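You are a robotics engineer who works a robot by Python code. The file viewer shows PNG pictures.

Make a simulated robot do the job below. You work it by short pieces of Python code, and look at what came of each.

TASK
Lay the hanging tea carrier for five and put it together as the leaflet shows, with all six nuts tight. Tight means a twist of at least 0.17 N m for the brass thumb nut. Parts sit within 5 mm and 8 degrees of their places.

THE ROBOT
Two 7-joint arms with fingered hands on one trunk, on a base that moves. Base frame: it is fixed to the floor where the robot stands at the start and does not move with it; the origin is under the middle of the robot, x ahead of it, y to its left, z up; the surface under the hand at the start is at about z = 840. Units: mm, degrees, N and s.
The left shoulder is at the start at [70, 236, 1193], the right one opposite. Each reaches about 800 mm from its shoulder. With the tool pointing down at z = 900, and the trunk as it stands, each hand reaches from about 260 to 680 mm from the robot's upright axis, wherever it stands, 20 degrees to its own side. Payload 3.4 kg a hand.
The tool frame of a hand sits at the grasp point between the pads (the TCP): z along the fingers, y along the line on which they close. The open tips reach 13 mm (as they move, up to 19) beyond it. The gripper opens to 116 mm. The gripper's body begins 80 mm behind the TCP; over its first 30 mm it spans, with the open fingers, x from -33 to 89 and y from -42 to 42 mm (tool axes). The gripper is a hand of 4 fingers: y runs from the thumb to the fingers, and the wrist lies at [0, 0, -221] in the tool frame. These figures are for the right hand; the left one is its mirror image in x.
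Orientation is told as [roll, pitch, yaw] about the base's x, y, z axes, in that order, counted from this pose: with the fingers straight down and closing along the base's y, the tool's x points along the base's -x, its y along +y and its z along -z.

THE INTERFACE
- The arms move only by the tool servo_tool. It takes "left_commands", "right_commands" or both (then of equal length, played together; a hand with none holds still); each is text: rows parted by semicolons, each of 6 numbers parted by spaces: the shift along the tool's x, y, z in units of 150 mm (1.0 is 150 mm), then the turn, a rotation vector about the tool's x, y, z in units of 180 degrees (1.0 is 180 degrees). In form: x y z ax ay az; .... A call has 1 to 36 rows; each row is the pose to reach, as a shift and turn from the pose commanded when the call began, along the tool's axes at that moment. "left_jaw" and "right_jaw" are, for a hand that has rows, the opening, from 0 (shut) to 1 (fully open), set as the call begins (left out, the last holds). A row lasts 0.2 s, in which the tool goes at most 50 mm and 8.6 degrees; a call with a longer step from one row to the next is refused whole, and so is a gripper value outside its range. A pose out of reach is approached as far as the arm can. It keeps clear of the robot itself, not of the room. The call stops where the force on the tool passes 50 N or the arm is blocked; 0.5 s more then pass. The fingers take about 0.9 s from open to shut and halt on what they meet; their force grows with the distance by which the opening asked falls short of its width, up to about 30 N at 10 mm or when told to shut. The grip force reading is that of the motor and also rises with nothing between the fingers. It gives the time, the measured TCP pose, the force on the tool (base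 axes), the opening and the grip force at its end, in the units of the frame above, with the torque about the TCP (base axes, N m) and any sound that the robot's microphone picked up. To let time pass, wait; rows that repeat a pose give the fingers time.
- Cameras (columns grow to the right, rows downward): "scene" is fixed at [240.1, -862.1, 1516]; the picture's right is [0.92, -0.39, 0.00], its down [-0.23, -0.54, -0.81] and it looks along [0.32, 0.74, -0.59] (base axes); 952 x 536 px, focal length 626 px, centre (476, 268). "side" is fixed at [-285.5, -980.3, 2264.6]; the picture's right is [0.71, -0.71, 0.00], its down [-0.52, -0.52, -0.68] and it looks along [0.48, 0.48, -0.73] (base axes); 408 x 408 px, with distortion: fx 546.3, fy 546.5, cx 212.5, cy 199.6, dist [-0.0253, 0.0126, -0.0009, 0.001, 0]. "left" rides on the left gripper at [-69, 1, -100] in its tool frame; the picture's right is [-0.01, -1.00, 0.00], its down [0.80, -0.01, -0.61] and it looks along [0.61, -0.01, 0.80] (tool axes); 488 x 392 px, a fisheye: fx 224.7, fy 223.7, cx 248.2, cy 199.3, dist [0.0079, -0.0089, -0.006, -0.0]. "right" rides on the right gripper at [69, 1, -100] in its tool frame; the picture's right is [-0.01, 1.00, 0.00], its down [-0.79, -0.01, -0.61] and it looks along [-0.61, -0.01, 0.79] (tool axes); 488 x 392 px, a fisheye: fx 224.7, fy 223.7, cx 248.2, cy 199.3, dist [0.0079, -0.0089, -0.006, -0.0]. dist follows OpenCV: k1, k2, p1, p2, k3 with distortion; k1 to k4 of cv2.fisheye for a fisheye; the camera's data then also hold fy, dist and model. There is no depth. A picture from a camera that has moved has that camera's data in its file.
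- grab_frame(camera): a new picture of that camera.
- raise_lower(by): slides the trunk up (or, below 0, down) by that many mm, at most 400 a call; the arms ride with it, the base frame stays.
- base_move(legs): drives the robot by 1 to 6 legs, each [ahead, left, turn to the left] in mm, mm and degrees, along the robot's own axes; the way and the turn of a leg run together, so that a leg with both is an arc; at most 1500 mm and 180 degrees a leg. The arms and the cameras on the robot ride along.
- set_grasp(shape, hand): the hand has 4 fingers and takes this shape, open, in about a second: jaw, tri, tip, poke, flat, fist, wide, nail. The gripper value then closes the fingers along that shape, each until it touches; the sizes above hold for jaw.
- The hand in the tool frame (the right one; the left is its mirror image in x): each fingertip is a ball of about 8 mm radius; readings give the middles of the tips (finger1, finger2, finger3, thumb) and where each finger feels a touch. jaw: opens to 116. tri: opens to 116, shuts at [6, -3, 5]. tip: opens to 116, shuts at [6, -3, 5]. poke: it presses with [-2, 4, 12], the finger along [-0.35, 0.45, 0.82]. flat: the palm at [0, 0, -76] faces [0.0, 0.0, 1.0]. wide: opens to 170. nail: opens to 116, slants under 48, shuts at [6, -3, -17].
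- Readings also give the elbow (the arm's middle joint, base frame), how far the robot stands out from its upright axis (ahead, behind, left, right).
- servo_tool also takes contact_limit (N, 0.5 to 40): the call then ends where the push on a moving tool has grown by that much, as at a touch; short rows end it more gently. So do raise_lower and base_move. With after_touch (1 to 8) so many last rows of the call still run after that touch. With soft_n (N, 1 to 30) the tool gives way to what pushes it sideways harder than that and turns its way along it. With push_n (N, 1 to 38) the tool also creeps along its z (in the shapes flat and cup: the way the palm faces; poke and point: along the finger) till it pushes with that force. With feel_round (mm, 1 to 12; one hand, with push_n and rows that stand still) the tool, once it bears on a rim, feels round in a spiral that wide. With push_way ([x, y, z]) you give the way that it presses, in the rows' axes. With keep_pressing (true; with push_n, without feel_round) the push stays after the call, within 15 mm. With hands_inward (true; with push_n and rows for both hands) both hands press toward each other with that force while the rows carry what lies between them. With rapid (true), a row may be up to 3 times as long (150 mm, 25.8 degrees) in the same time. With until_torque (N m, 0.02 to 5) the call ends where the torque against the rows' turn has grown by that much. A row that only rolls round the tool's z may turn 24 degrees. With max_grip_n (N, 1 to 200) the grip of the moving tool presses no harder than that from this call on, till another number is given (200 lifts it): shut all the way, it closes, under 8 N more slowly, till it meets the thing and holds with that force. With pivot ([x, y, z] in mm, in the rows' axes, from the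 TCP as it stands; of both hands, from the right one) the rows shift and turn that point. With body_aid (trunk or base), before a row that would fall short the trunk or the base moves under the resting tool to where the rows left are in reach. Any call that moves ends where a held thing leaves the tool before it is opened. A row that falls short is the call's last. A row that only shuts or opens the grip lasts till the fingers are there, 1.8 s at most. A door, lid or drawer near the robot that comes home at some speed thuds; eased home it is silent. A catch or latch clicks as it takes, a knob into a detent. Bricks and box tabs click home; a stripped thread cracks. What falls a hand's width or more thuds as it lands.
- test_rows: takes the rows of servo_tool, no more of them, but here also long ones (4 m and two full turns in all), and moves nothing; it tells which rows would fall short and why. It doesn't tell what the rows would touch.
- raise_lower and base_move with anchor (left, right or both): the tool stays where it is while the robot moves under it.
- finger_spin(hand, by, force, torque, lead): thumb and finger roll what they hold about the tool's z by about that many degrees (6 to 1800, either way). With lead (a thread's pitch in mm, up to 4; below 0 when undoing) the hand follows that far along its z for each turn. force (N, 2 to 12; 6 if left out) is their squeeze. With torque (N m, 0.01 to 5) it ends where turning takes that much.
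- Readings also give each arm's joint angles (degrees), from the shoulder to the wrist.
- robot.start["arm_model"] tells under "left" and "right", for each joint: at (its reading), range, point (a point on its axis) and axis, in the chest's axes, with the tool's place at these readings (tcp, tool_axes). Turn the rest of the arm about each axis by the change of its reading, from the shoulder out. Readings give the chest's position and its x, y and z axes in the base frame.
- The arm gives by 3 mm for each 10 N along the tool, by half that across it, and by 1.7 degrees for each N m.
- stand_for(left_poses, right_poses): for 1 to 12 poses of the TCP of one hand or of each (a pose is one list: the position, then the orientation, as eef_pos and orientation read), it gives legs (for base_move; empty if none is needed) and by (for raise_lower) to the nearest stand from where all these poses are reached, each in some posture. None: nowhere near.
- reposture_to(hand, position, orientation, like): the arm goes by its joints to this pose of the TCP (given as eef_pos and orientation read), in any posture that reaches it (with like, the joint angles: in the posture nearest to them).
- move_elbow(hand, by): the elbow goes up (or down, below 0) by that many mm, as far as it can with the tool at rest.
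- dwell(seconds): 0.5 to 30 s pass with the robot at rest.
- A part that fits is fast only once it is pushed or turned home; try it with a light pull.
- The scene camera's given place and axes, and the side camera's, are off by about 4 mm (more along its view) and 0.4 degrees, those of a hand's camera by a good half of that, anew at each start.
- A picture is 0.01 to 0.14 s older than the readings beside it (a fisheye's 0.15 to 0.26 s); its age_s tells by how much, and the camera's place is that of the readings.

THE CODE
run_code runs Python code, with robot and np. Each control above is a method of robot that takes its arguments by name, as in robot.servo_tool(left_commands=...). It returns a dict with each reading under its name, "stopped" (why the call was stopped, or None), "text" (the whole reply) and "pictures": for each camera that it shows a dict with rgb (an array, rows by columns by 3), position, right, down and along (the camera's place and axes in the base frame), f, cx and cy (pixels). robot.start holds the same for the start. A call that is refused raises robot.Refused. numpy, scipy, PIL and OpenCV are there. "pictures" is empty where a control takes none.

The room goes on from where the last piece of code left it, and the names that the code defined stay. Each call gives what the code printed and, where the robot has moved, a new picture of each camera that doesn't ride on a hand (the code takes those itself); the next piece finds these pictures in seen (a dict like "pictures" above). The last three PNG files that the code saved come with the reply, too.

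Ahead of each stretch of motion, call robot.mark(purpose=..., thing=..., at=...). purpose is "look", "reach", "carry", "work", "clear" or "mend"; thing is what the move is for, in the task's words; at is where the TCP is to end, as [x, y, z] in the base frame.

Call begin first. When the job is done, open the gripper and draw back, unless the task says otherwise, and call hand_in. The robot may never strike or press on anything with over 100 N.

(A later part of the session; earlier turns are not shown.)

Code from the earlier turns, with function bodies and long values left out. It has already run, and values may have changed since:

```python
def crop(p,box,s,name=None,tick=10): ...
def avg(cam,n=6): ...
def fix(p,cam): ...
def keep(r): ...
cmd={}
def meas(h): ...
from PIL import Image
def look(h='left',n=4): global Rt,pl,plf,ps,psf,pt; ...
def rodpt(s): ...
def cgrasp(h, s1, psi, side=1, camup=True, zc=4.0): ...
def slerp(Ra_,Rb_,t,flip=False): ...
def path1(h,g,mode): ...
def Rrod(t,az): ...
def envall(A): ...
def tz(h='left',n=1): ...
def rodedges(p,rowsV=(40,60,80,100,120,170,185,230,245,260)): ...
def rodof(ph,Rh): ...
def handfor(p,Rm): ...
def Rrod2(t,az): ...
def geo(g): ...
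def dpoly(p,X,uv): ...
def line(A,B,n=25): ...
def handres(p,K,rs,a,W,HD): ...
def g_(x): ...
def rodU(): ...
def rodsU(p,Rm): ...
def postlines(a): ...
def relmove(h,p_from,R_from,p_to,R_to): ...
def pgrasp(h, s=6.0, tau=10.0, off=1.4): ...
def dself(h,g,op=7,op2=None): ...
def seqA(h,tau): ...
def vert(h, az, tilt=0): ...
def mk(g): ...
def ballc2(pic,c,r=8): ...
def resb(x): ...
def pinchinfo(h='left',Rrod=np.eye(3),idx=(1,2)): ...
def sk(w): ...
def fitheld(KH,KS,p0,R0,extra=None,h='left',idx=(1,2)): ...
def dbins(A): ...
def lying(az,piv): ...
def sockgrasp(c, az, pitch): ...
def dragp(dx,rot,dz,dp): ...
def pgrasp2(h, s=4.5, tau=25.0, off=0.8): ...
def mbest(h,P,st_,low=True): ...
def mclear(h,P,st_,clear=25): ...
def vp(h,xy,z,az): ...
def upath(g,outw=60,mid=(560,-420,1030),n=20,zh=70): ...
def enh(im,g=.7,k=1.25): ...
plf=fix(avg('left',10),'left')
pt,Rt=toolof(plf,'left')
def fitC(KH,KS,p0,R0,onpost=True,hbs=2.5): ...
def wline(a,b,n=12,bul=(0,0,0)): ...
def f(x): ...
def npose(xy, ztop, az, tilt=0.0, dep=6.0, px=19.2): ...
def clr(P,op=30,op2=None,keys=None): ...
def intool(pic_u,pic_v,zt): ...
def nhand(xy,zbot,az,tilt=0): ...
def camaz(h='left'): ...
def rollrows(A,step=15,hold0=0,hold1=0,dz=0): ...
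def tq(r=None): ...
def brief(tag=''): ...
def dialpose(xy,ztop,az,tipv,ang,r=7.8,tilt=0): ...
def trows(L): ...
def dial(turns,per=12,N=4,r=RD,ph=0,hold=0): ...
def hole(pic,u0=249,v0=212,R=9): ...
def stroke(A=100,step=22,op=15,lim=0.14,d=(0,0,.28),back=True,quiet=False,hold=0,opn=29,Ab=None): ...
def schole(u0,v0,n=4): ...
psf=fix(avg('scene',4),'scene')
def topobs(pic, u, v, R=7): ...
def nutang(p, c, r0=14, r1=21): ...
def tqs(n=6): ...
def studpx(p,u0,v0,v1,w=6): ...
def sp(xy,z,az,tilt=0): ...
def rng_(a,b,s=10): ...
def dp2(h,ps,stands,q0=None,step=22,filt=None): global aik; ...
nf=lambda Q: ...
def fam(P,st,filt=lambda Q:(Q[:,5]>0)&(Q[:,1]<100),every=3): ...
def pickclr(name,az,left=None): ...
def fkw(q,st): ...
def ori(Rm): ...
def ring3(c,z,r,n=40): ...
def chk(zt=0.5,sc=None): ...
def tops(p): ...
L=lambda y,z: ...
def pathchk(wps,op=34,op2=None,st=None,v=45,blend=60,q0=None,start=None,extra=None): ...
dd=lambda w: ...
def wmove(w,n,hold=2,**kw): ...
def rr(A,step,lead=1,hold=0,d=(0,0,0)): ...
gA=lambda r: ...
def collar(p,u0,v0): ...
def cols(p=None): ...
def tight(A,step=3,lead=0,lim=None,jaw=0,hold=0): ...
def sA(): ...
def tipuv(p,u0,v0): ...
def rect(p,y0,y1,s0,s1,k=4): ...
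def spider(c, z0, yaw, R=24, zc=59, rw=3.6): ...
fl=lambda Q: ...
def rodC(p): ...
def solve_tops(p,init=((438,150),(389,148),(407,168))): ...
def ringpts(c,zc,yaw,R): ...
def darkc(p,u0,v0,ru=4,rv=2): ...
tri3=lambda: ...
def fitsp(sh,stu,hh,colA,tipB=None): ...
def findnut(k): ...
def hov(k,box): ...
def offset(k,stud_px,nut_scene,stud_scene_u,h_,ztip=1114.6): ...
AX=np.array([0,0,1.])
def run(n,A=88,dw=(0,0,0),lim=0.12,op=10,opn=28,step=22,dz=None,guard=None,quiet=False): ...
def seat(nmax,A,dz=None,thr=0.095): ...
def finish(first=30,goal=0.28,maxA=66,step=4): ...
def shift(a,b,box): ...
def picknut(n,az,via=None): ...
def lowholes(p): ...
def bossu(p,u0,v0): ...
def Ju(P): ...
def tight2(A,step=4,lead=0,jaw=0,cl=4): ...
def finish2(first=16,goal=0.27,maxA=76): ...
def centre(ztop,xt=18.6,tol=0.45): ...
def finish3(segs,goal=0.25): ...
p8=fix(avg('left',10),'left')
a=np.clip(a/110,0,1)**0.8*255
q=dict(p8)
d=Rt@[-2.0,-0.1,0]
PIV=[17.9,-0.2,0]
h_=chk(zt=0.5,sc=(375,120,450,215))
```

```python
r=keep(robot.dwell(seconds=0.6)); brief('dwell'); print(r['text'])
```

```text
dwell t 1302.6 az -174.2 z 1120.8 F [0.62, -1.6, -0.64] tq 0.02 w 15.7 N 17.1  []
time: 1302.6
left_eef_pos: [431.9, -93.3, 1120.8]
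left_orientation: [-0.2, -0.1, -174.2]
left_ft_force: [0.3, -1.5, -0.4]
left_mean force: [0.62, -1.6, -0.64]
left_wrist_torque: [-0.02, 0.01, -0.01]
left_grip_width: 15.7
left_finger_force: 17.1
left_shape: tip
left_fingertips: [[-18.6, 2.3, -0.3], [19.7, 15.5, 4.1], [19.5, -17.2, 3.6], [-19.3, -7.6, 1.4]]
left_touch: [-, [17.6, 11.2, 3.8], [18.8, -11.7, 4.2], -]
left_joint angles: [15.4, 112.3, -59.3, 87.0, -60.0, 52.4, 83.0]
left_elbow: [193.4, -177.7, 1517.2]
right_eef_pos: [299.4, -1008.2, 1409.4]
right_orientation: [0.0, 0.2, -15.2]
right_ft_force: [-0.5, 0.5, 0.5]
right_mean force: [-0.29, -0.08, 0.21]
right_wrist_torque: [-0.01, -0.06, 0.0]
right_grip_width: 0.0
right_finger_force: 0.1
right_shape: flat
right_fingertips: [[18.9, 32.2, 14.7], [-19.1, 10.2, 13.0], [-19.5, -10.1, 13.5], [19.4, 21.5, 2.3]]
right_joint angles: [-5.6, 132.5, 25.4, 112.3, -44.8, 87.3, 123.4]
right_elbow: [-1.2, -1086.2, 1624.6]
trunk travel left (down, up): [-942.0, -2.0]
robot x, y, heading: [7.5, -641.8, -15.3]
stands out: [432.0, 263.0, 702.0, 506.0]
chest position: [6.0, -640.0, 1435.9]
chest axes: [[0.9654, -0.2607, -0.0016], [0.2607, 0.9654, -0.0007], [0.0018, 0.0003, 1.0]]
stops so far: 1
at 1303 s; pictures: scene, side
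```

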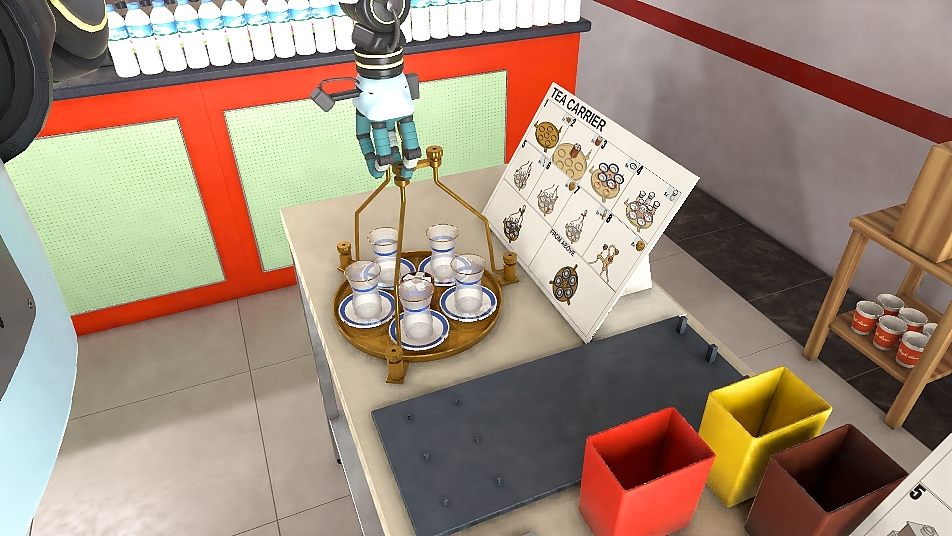

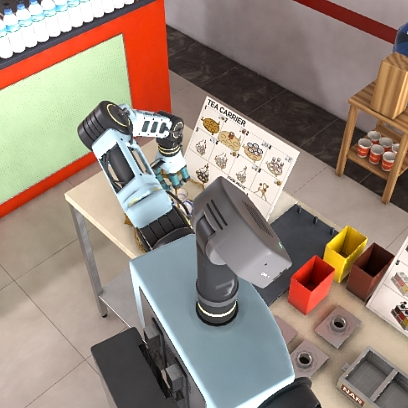

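```python
r=keep(robot.servo_tool(left_commands=rr(-80,20,lead=1,hold=2,d=AX*.1),pivot=PIV,left_jaw=28/116,rapid=True)); cmd.clear(); brief('back')
h_=chk(zt=0.5,sc=(375,120,450,215))
```

```text
back t 1304.4 az -94.2 z 1123.7 F [0.26, -0.12, 0.24] tq 0.035 w 26.8 N 0.0  []
pt [ 449.2 -108.6 1122.1] hole [250.2 213.1  67. ] [17.07 -0.54  0.5 ] tops [436.18, 387.32, 403.53] elbow [213.6, -184.4, 1526.8] [2.3, 113.7, -48.9, 86.8, -55.4, 50.4, 163.6]
at 1304 s; pictures: scene, side, a.png
```

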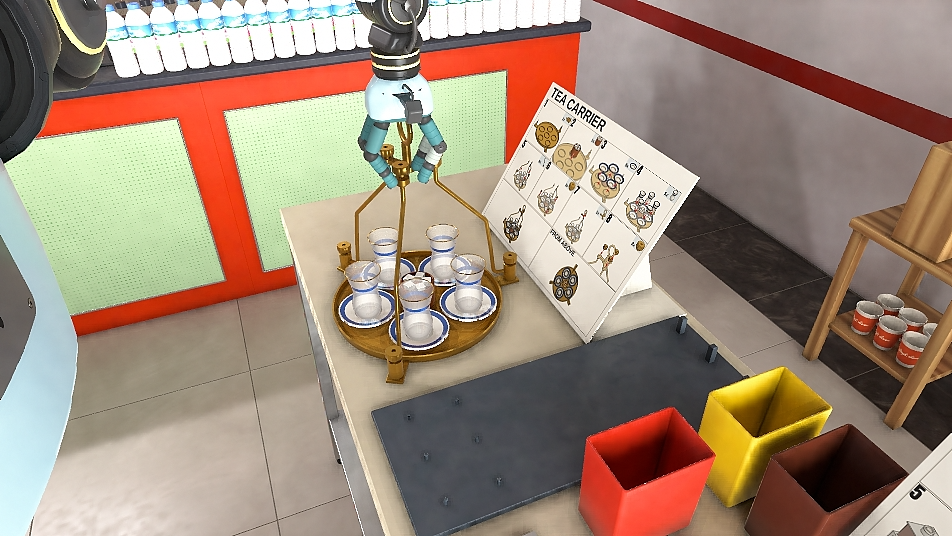

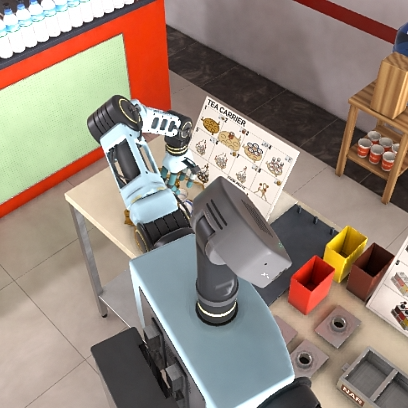

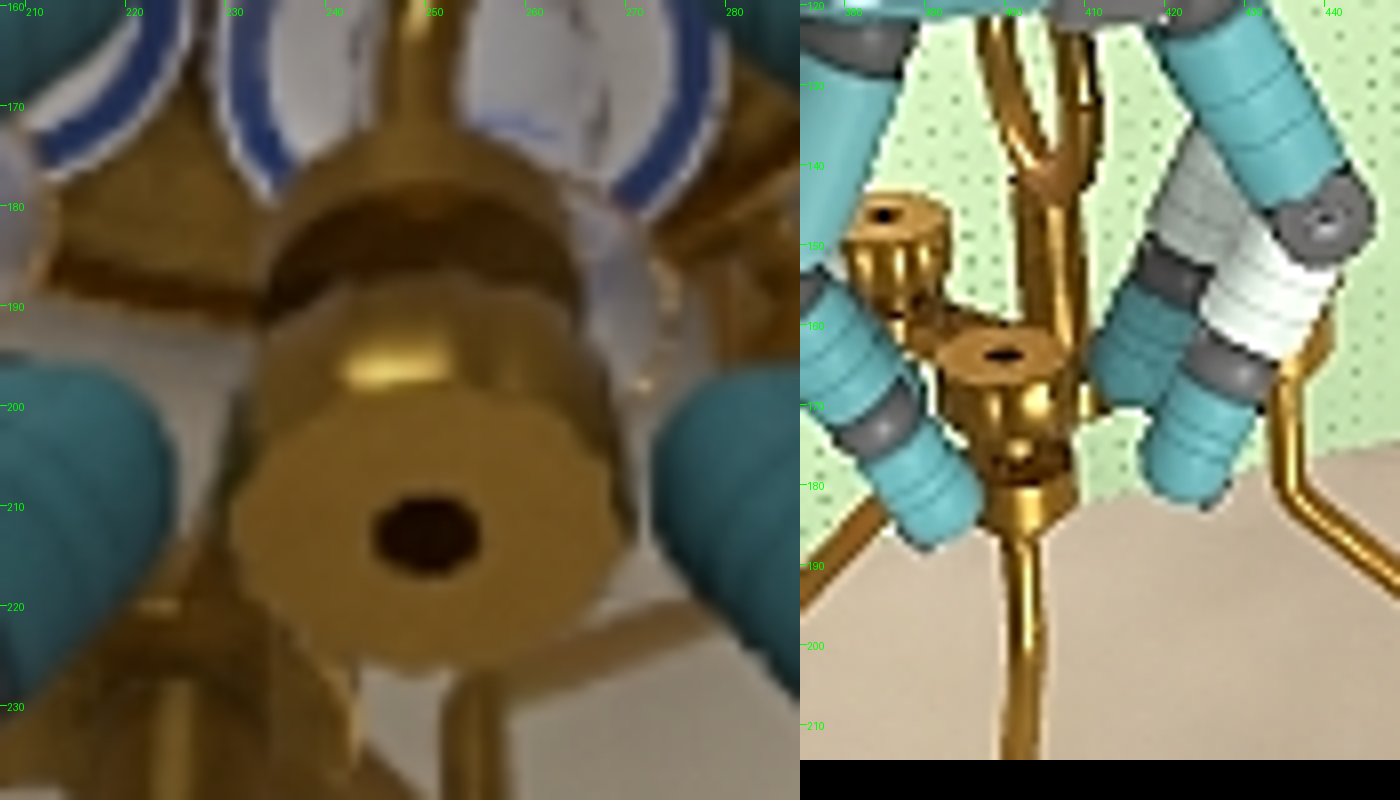

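```python
PIV=[18.3,0.1,0]
Rm=meas('left')[1]; dw=Rm@np.array([-0.3,-0.5,0.6]); print(dw)
robot.mark(purpose='work',thing='brass thumb nut on the near rod (top)',at=[449,-108,1117])
ok=run(5,A=80,dw=dw); print(ok)
h_=chk(zt=0.5,sc=(375,120,450,215)); print(hole(psf,400,164,4))
```

```text
[-0.52271443 -0.26242208 -0.59825102]
t 1306.4 az -174 z 1122.7 F [2.9, -0.9, 0.1] tq 0.041 N 15.7 
t 1310.1 az -174 z 1121.2 F [-1.2, -2.7, -3.2] tq 0.027 N 12.3 
t 1314.8 az -174 z 1120.8 F [-2.3, -2.0, -1.7] tq 0.013 N 18.6 
t 1319.0 az -174 z 1119.8 F [-0.8, -2.4, -0.1] tq 0.082 N 18.2 
t 1322.9 az -174 z 1119.5 F [-1.7, -0.3, -1.1] tq 0.033 N 17.3 
True
pt [ 449.2 -110.2 1120.3] hole [250.9 213.9  63. ] [17.7  -0.97  0.5 ] tops [435.53, 387.36, 403.51] elbow [215.9, -186.7, 1527.1] [1.7, 113.7, -48.5, 86.9, -55.5, 50.1, 163.9]
None
at 1325 s; pictures: scene, side, a.png
```

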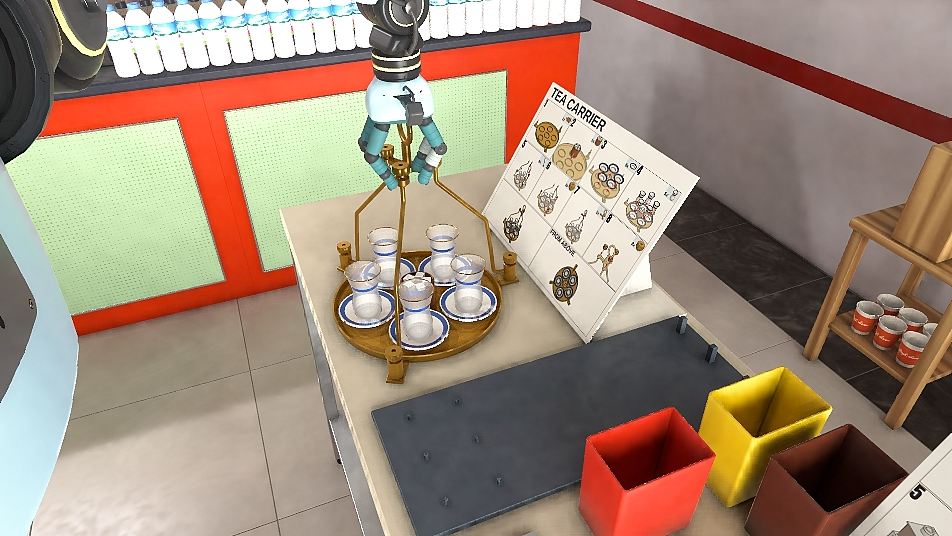

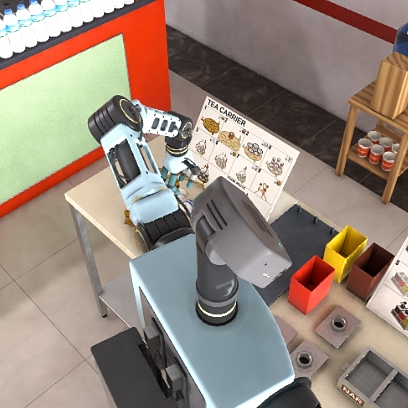

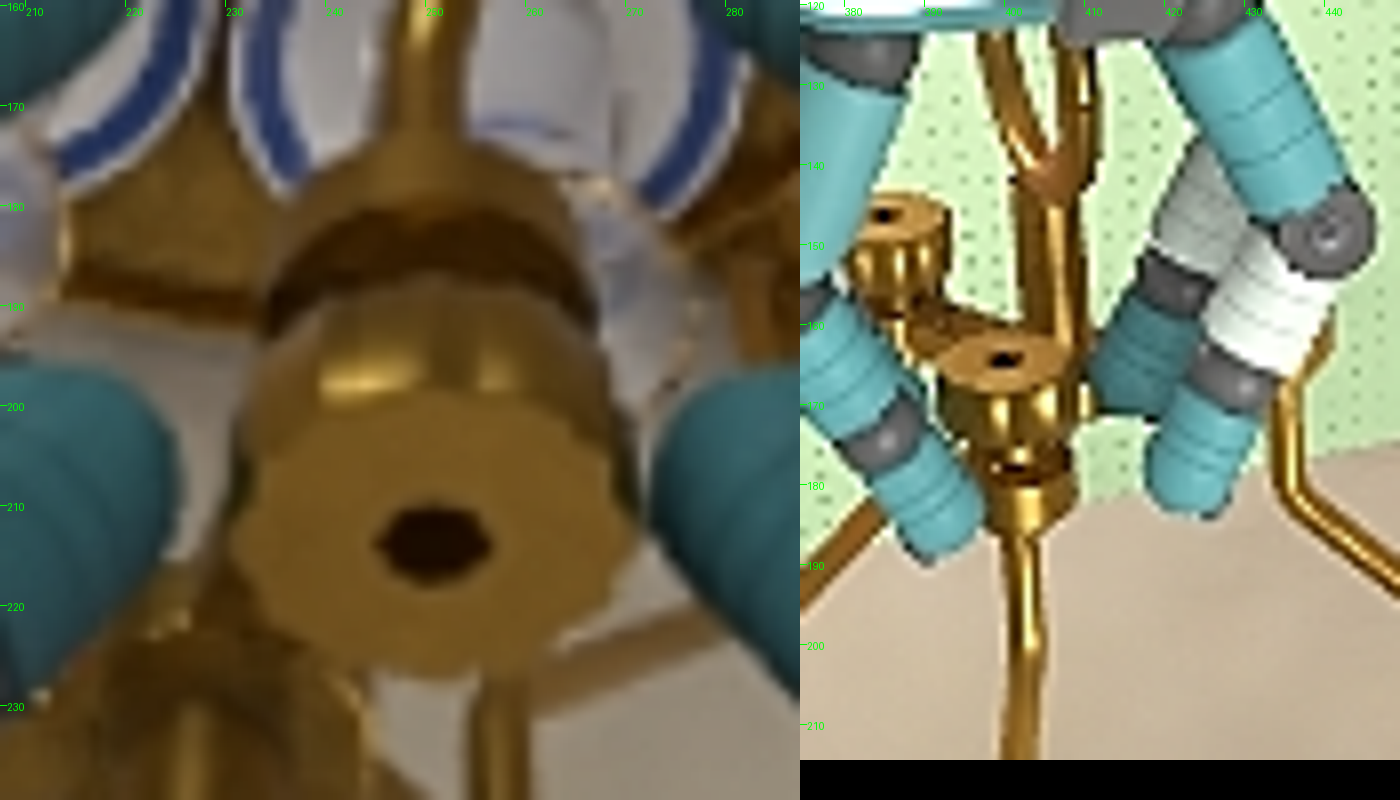

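```python
ok=run(8,A=80,dw=(-0.8,-0.3,0)); print(ok)
h_=chk(zt=0.5,sc=(375,120,450,215)); print(hole(psf,400,165,6))
```

```text
t 1327.2 az -174 z 1121.2 F [-0.6, -1.4, -2.8] tq 0.024 N 14.9 
t 1331.1 az -174 z 1119.3 F [-0.9, -1.6, -0.9] tq 0.008 N 17.2 
t 1335.1 az -174 z 1119.6 F [2.5, -1.8, -1.2] tq 0.017 N 14.5 
t 1338.9 az -174 z 1119.1 F [-0.4, -0.5, 0.2] tq 0.038 N 16.4 
t 1342.8 az -174 z 1119.0 F [0.1, -1.2, -1.2] tq 0.022 N 19.0 
t 1347.0 az -174 z 1118.4 F [0.1, -0.6, -0.3] tq 0.031 N 10.3 
t 1350.9 az -174 z 1118.5 F [-0.1, -0.3, -0.5] tq 0.025 N 17.3 
t 1354.9 az -174 z 1119.6 F [0.2, -1.4, -1.4] tq 0.016 N 17.7 
True
pt [ 447.5 -109.3 1118. ] hole [248.3 214.8  68. ] [18.38  0.57  0.5 ] tops [436.15, 387.21, 403.25] elbow [215.0, -184.2, 1526.1] [3.4, 113.0, -49.5, 87.0, -56.5, 50.4, 164.2]
None
at 1357 s; pictures: scene, side, a.png
```

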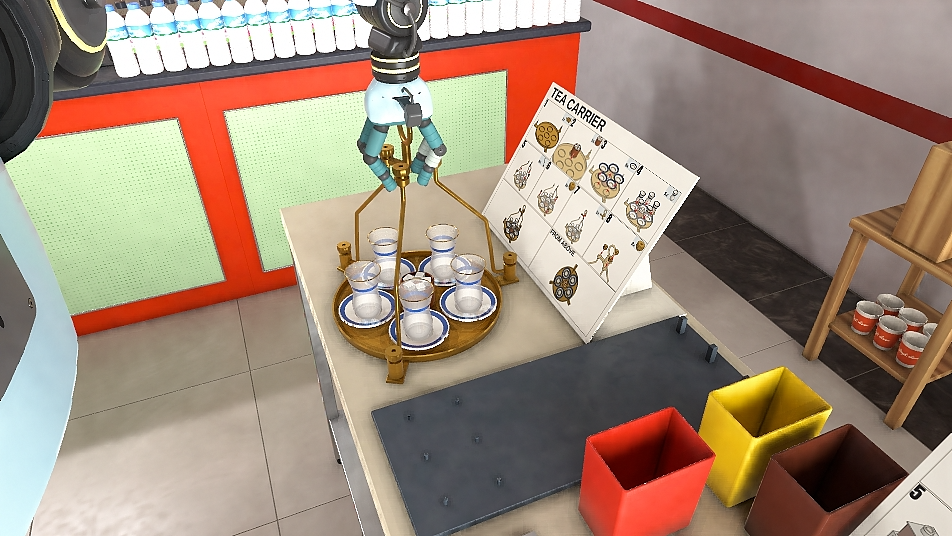

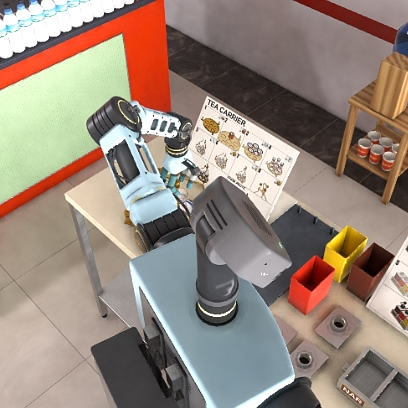

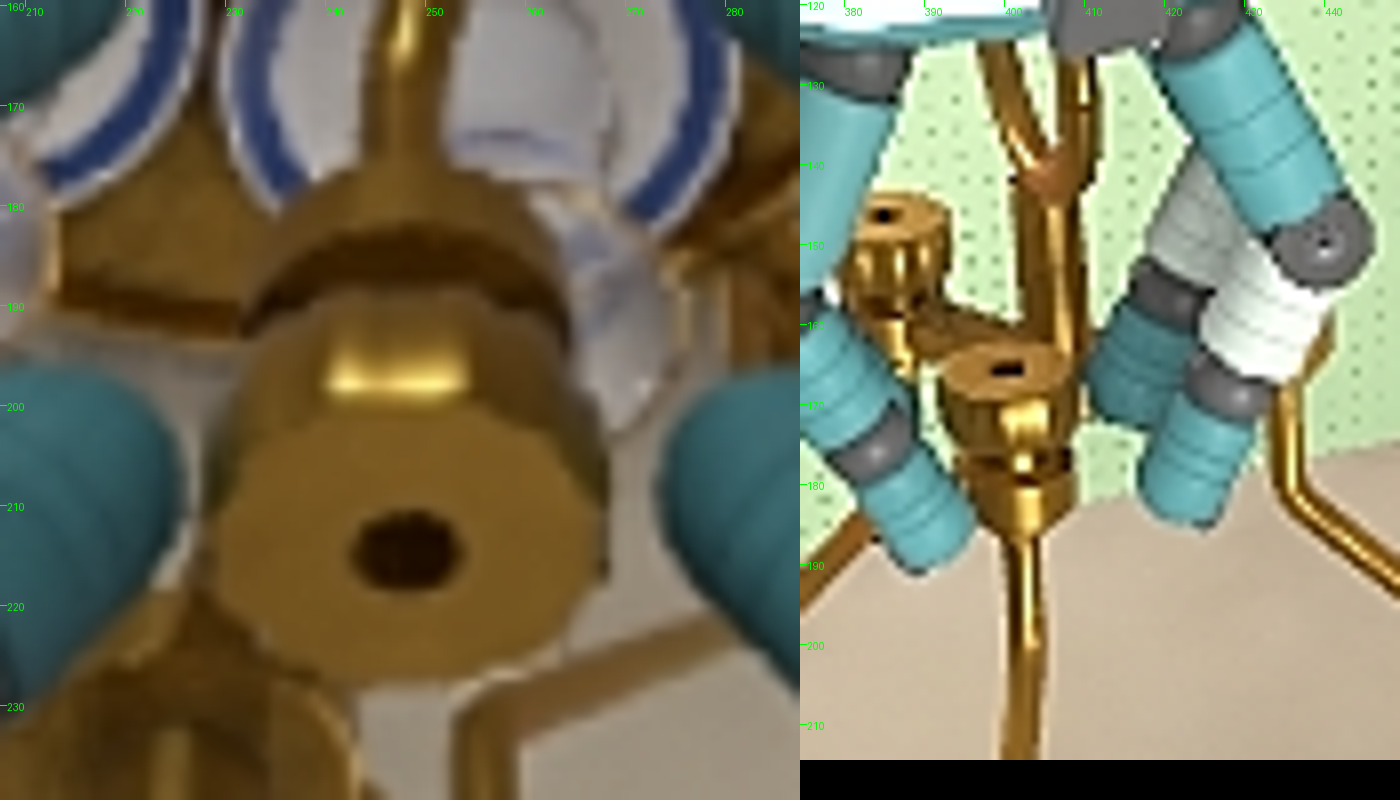

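```python
ok=run(5,A=80,dw=(0.2,-0.3,0)); print(ok)
if ok:
    res=seat(8,80); print(res)
h_=chk(zt=0.5,sc=(375,120,450,215)); print(hole(psf,400,166,7))
```

```text
t 1358.7 az -174 z 1119.1 F [-1.0, -0.9, -0.9] tq 0.015 N 16.2 
t 1362.5 az -174 z 1118.1 F [2.7, 0.6, -2.7] tq 0.014 N 17.3 
t 1366.3 az -174 z 1117.8 F [0.7, 0.5, -1.3] tq 0.042 N 17.6 
t 1370.2 az -174 z 1117.3 F [-1.9, 1.0, -0.4] tq 0.038 N 13.1 
t 1374.1 az -174 z 1117.9 F [1.0, -0.2, 0.3] tq 0.005 N 12.4 
True
t 1378.1 az -174 z 1116.2 F [1.1, -1.7, -1.8] tq 0.023 N 16.9 
t 1381.8 az -174 z 1117.1 F [-0.2, -1.4, -2.7] tq 0.105 N 17.6 
open
pt [ 448.2 -111.6 1117.4] hole [249.6 216.8  63. ] [19.95 -0.25  0.5 ] tops [436.52, 387.27, 403.38] elbow [211.1, -181.0, 1520.4] [5.2, 112.5, -50.4, 87.3, -58.1, 50.7, 165.4]
None
at 1384 s; pictures: scene, side, a.png
```

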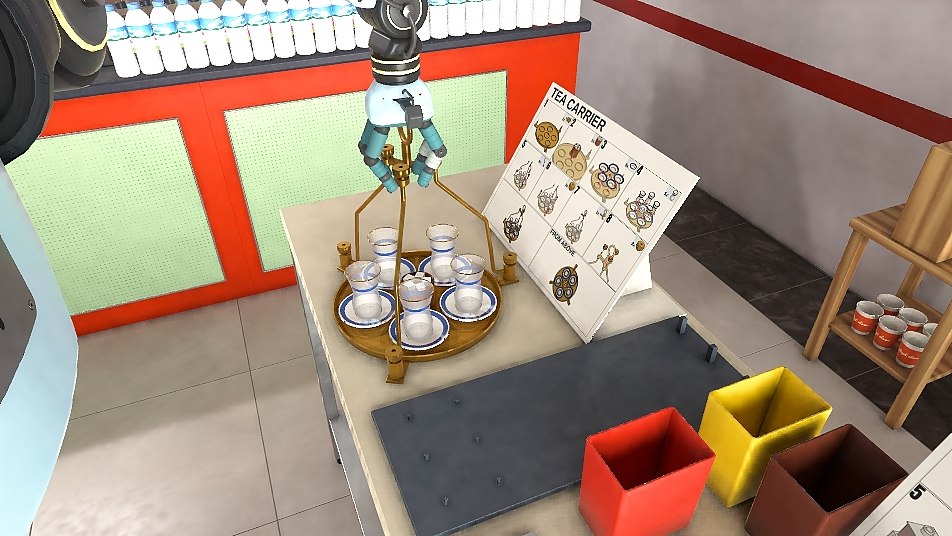

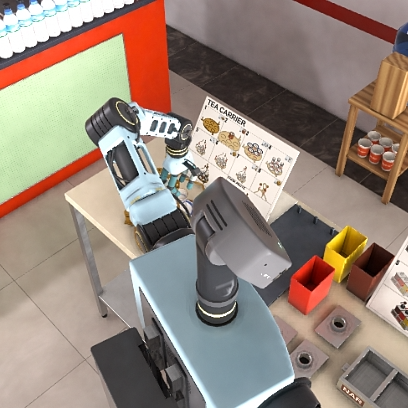

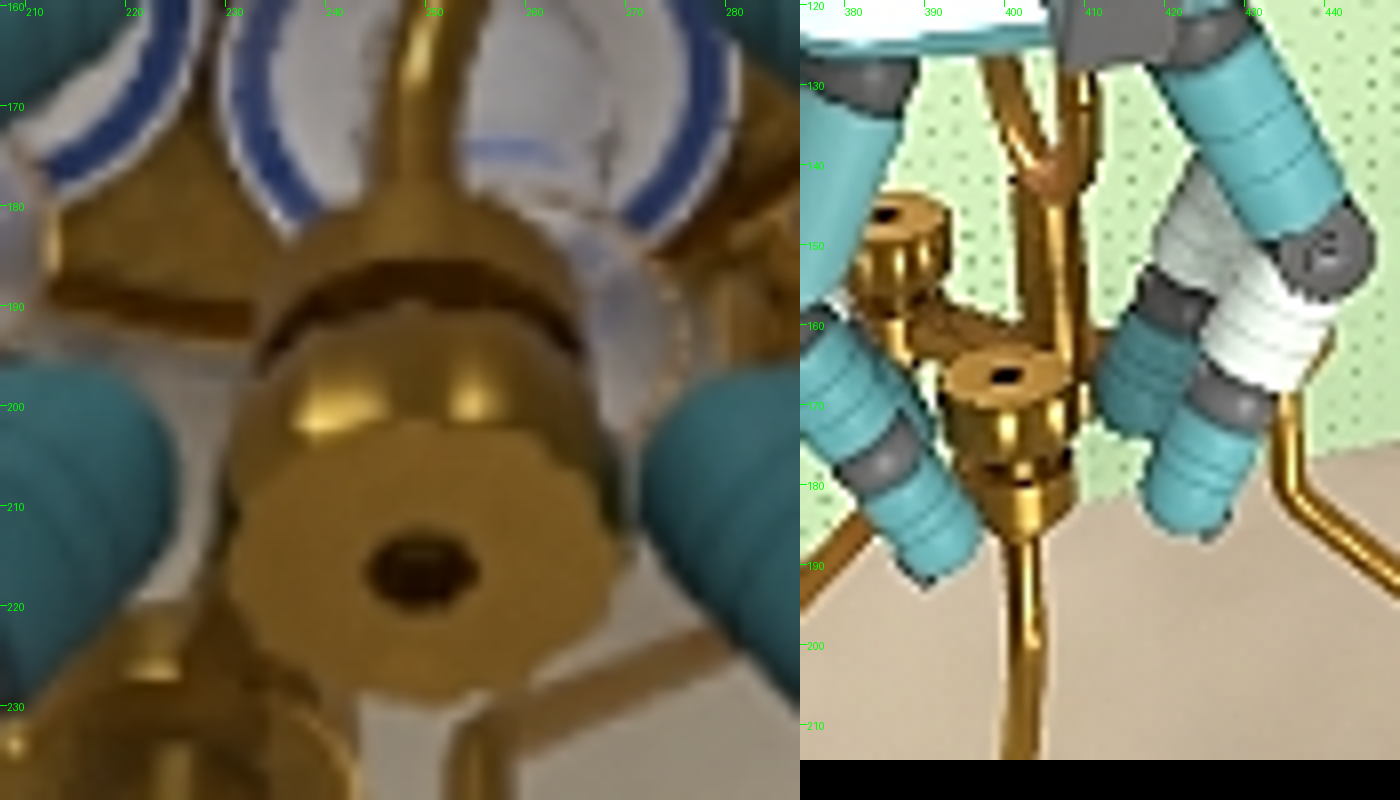

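```python
PIV=[19,0.3,0]
r=keep(robot.servo_tool(left_commands=rr(16,8,lead=0,hold=2),pivot=PIV)); cmd.clear(); brief('turn open')
look('left',2); h_=hole(plf,249,216,10); zt=0.5*(pt[2]+meas('left')[0][2])-1116; print(pt,meas('left')[0],h_,zt,intool(h_[0],h_[1],zt))
```

```text
turn open t 1384.7 az -110.2 z 1117.5 F [-0.19, 0.01, -0.21] tq 0.017 w 27.5 N 0.0  []
[ 443.76351255 -109.90731508 1117.32639489] [ 443.8 -109.1 1117.5] (np.float64(248.83551035640977), np.float64(216.04049262922186), np.int64(62)) 1.4131974441381772 [20.19771766  0.2071619   1.41319744]
at 1385 s; pictures: scene, side
```

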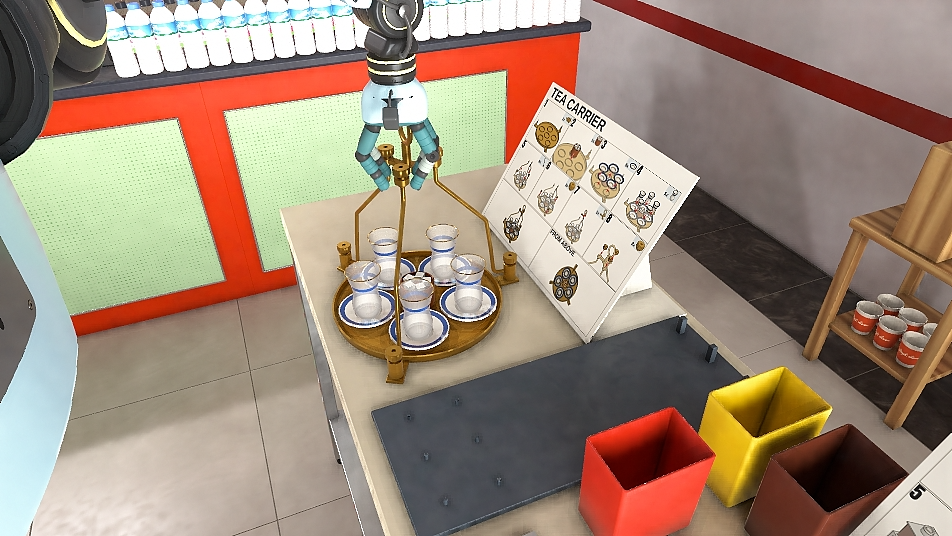

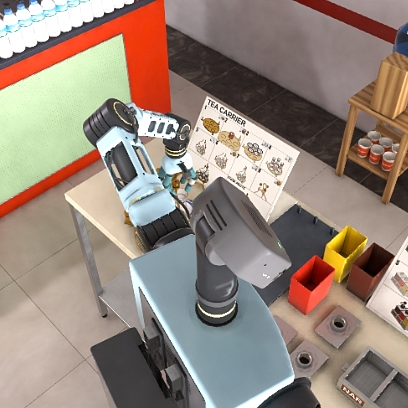

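```python
robot.mark(purpose='work',thing='brass thumb nut on the near rod (top), tighten',at=[437,-104,1116.3])
centre(1116.0,xt=19.5)
```

```text
nut in tool [20.2   0.21  1.41] [248.8 216.   62. ]
now [18.3  -0.19 -0.11] [249.6 215.4  66. ] [ 443.07243375 -108.23650984 1116.08141047]
at 1386 s; pictures: scene, side
```

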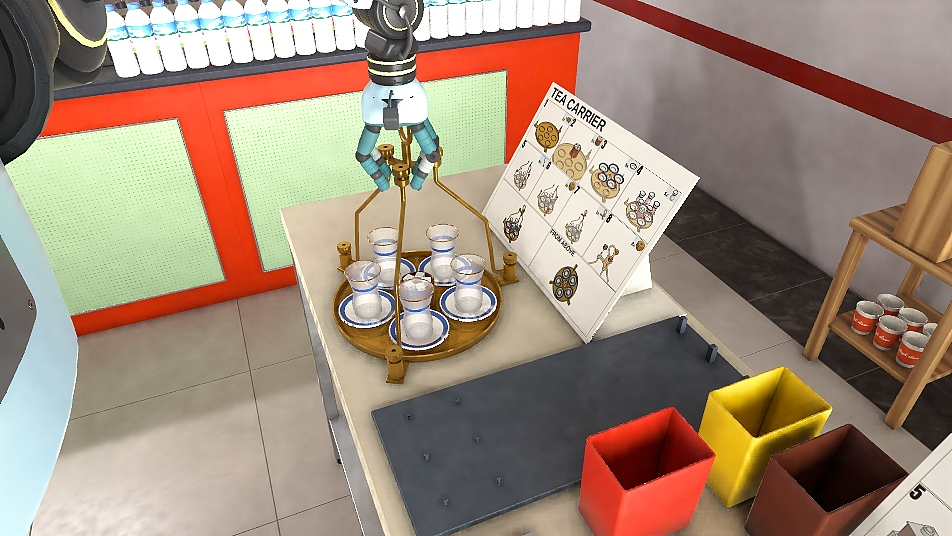

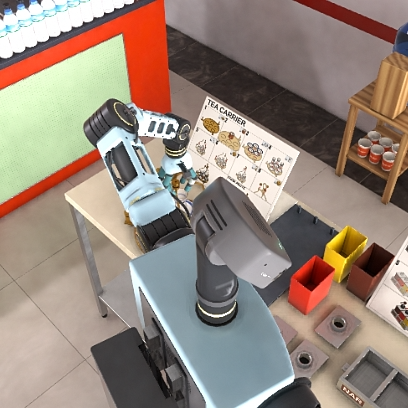

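```python
out=finish3([12,8,8]); print(out)
h_=chk(zt=0.0,sc=(375,120,450,215))
```

```text
grip t 1391.2 az -110.1 z 1115.4 F [-0.89, 0.08, -0.76] tq -0.006 w 14.7 N 19.4  []
tight t 1392.7 az -121.8 z 1117.4 F [0.7, 1.2, -0.6] tq 0.039 w 14.7 N 29.8  []
tight t 1394.0 az -130.1 z 1115.6 F [1.3, 1.0, -0.4] tq 0.066 w 14.7 N 29.7  []
tight t 1395.3 az -138.0 z 1115.8 F [3.0, 0.5, -1.1] tq 0.11 w 14.7 N 29.8  []
open t 1397.2 az -138.1 z 1118.6 F [1.02, 0.08, -0.26] tq 0.042 w 27.9 N 0.1  []
[0.039, 0.066, 0.11]
pt [ 435.  -103.2 1117.5] hole [247.4 215.9  65. ] [18.84  1.09 -0.  ] tops [435.66, 388.47, 402.88] elbow [198.2, -177.5, 1522.1] [12.0, 112.5, -56.7, 88.1, -59.6, 51.2, 120.4]
at 1397 s; pictures: scene, side, a.png
```

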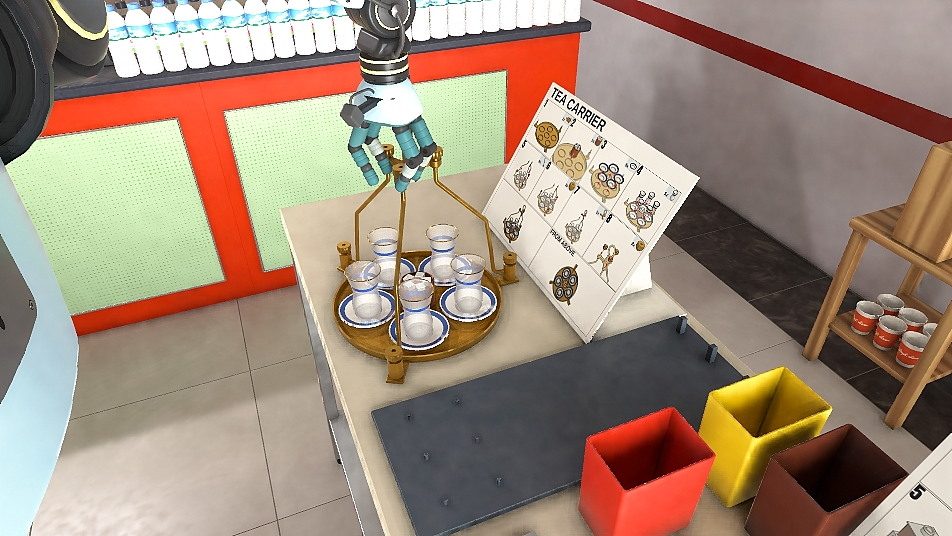

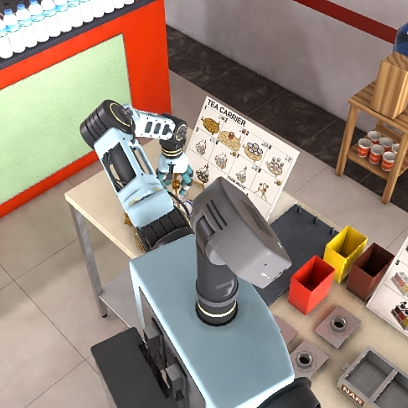

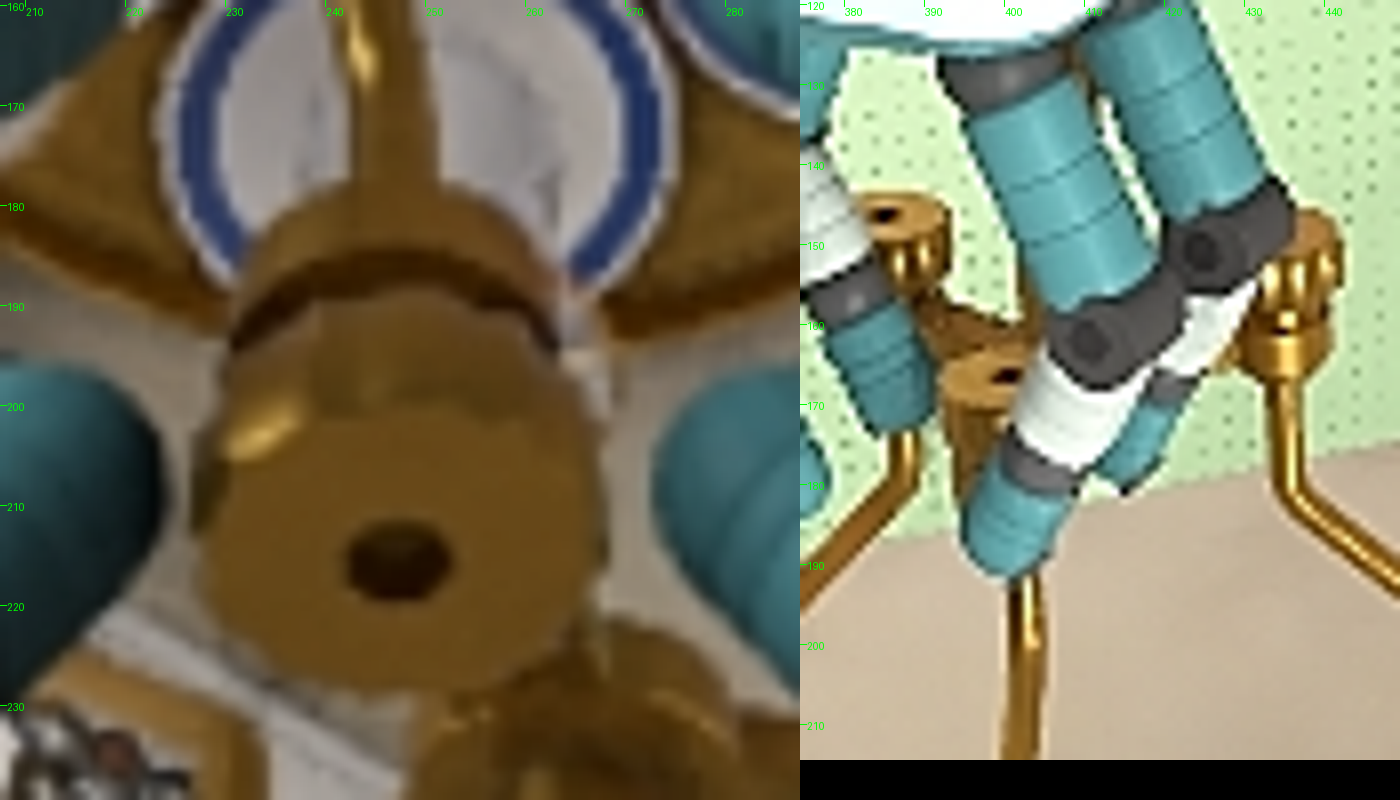

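```python
r=keep(robot.servo_tool(left_commands=rr(-30,8,lead=0,hold=2,d=(0,0,0.6)),pivot=PIV)); cmd.clear(); brief('turn open')
look('left',2); h_=hole(plf,249,216,10); zt=0.5*(pt[2]+meas('left')[0][2])-1116; print(pt,meas('left')[0],h_,zt,intool(h_[0],h_[1],zt))
```

```text
turn open t 1398.6 az -108.0 z 1115.7 F [0.13, 0.03, -0.08] tq 0.012 w 27.9 N 0.0  []
[ 443.55671212 -109.33938052 1114.35823551] [ 444.5 -108.7 1115.7] (np.float64(249.98060038464754), np.float64(217.8922986871812), np.int64(69)) -0.970882244735094 [19.52341079 -0.43625576 -0.97088224]
at 1399 s; pictures: scene, side
```

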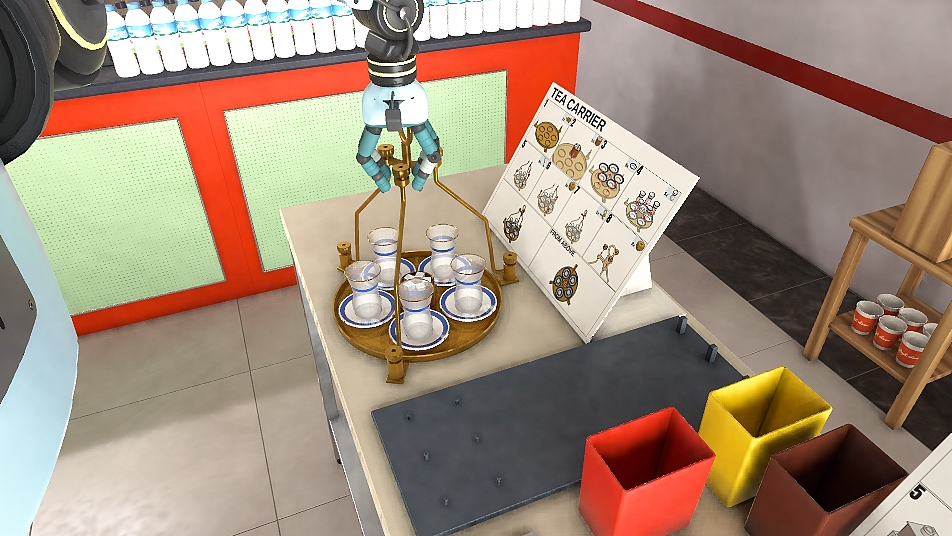

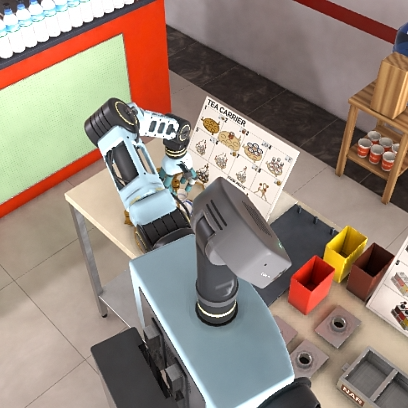

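```python
out=finish3([14,8,8,5]); print(out)
h_=chk(zt=0.0,sc=(375,120,450,215))
```

```text
grip t 1404.0 az -107.9 z 1115.5 F [-0.24, 0.39, -0.35] tq 0.033 w 14.2 N 18.2  []
tight t 1405.9 az -122.0 z 1116.7 F [0.0, -0.5, -0.3] tq 0.115 w 14.3 N 29.5  []
tight t 1407.2 az -129.6 z 1115.1 F [0.9, -0.8, -1.2] tq 0.153 w 14.3 N 30.1  []
tight t 1408.8 az -136.2 z 1115.6 F [5.4, 4.6, -0.9] tq -0.074 w 13.8 N 29.9 STOP stopped in row 2 (left hand): the force on the tool changed by as much []
open t 1412.0 az -136.3 z 1119.4 F [1.32, 0.73, -0.44] tq 0.007 w 27.1 N 0.1  []
[0.115, 0.153, -0.074]
pt [ 437.8  -99.4 1120. ] hole [247.7 210.3  72. ] [14.54  0.94  0.  ] tops [435.63, 389.17, 403.33] elbow [199.5, -178.5, 1515.9] [12.1, 112.1, -56.2, 87.3, -59.6, 51.8, 121.9]
at 1412 s; pictures: scene, side, a.png
```

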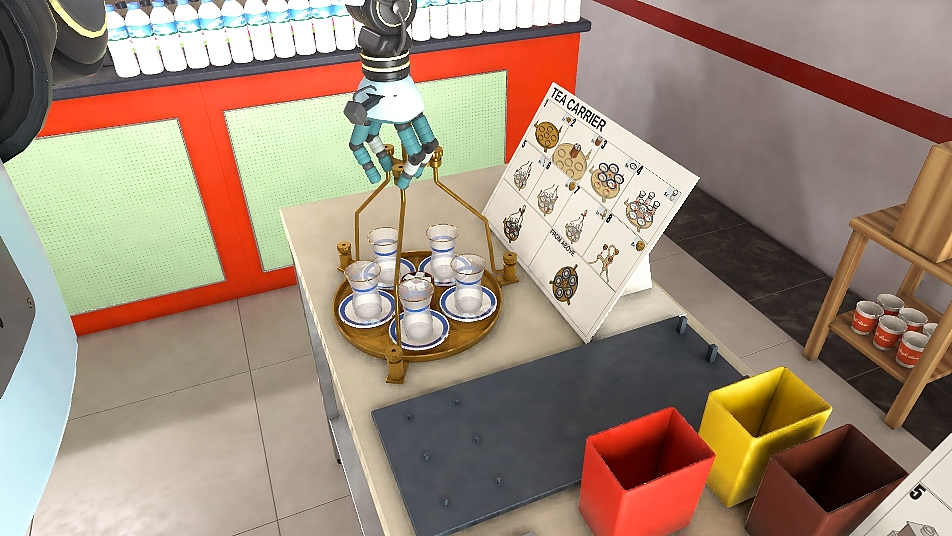

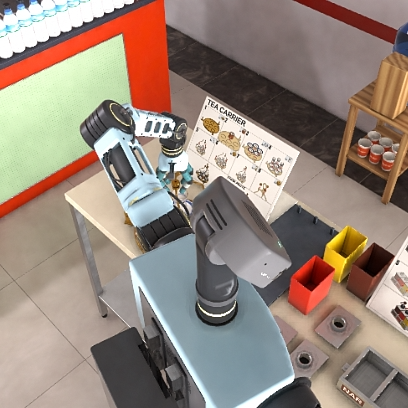

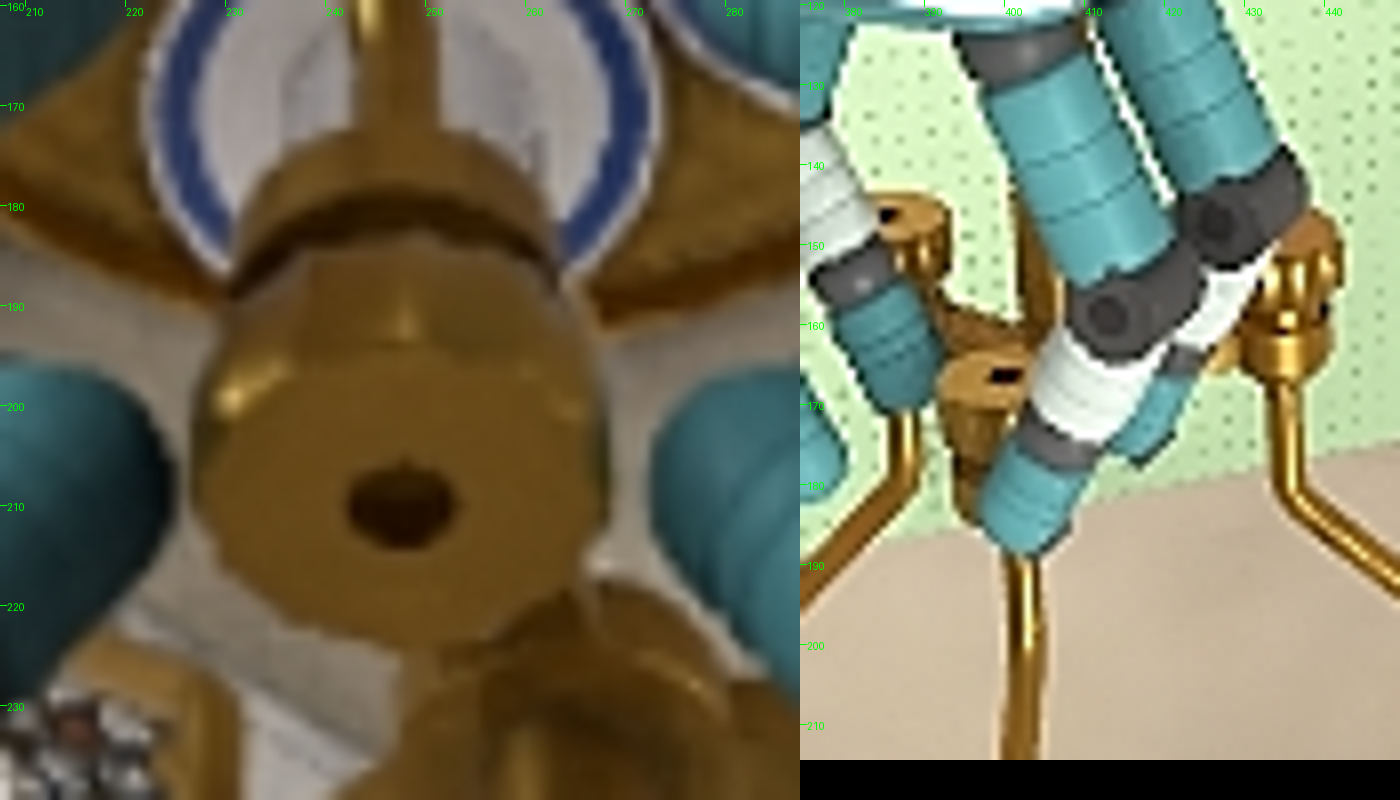

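```python
robot.mark(purpose='work',thing='brass thumb nut on the near rod (top), tighten',at=[445,-110,1116])
zt=0.5*(pt[2]+meas('left')[0][2])-1116; t_=intool(h_[0],h_[1],zt); print(t_)
d=t_-np.array([19.5,0.1,0.2]); print(d)
r=keep(robot.servo_tool(left_commands=rr(-32,8,lead=0,hold=2,d=d),pivot=PIV)); cmd.clear(); brief('turn open')
look('left',2); h_=hole(plf,249,216,10); zt=0.5*(pt[2]+meas('left')[0][2])-1116; print(pt,meas('left')[0],h_,zt,intool(h_[0],h_[1],zt))
im=Image.new('RGB',(1400,800)); im.paste(crop(plf,(208,160,288,240),10),(0,0)); im.paste(crop(psf,(375,120,450,215),8),(800,0)); im.save('a.png')
```

```text
[17.68794671  0.90669983  3.71799849]
[-1.81205329  0.80669983  3.51799849]
turn open t 1414.2 az -104.2 z 1113.5 F [-0.02, -0.08, -0.14] tq 0.03 w 27.1 N 0.0  []
[ 442.9499517  -110.52837011 1111.9093473 ] [ 444.7 -110.5 1113.5] (np.float64(248.8016983016983), np.float64(219.60206460206462), np.int64(71)) -3.2953263510989927 [18.74885919  0.2742731  -3.29532635]
at 1414 s; pictures: scene, side, a.png
```

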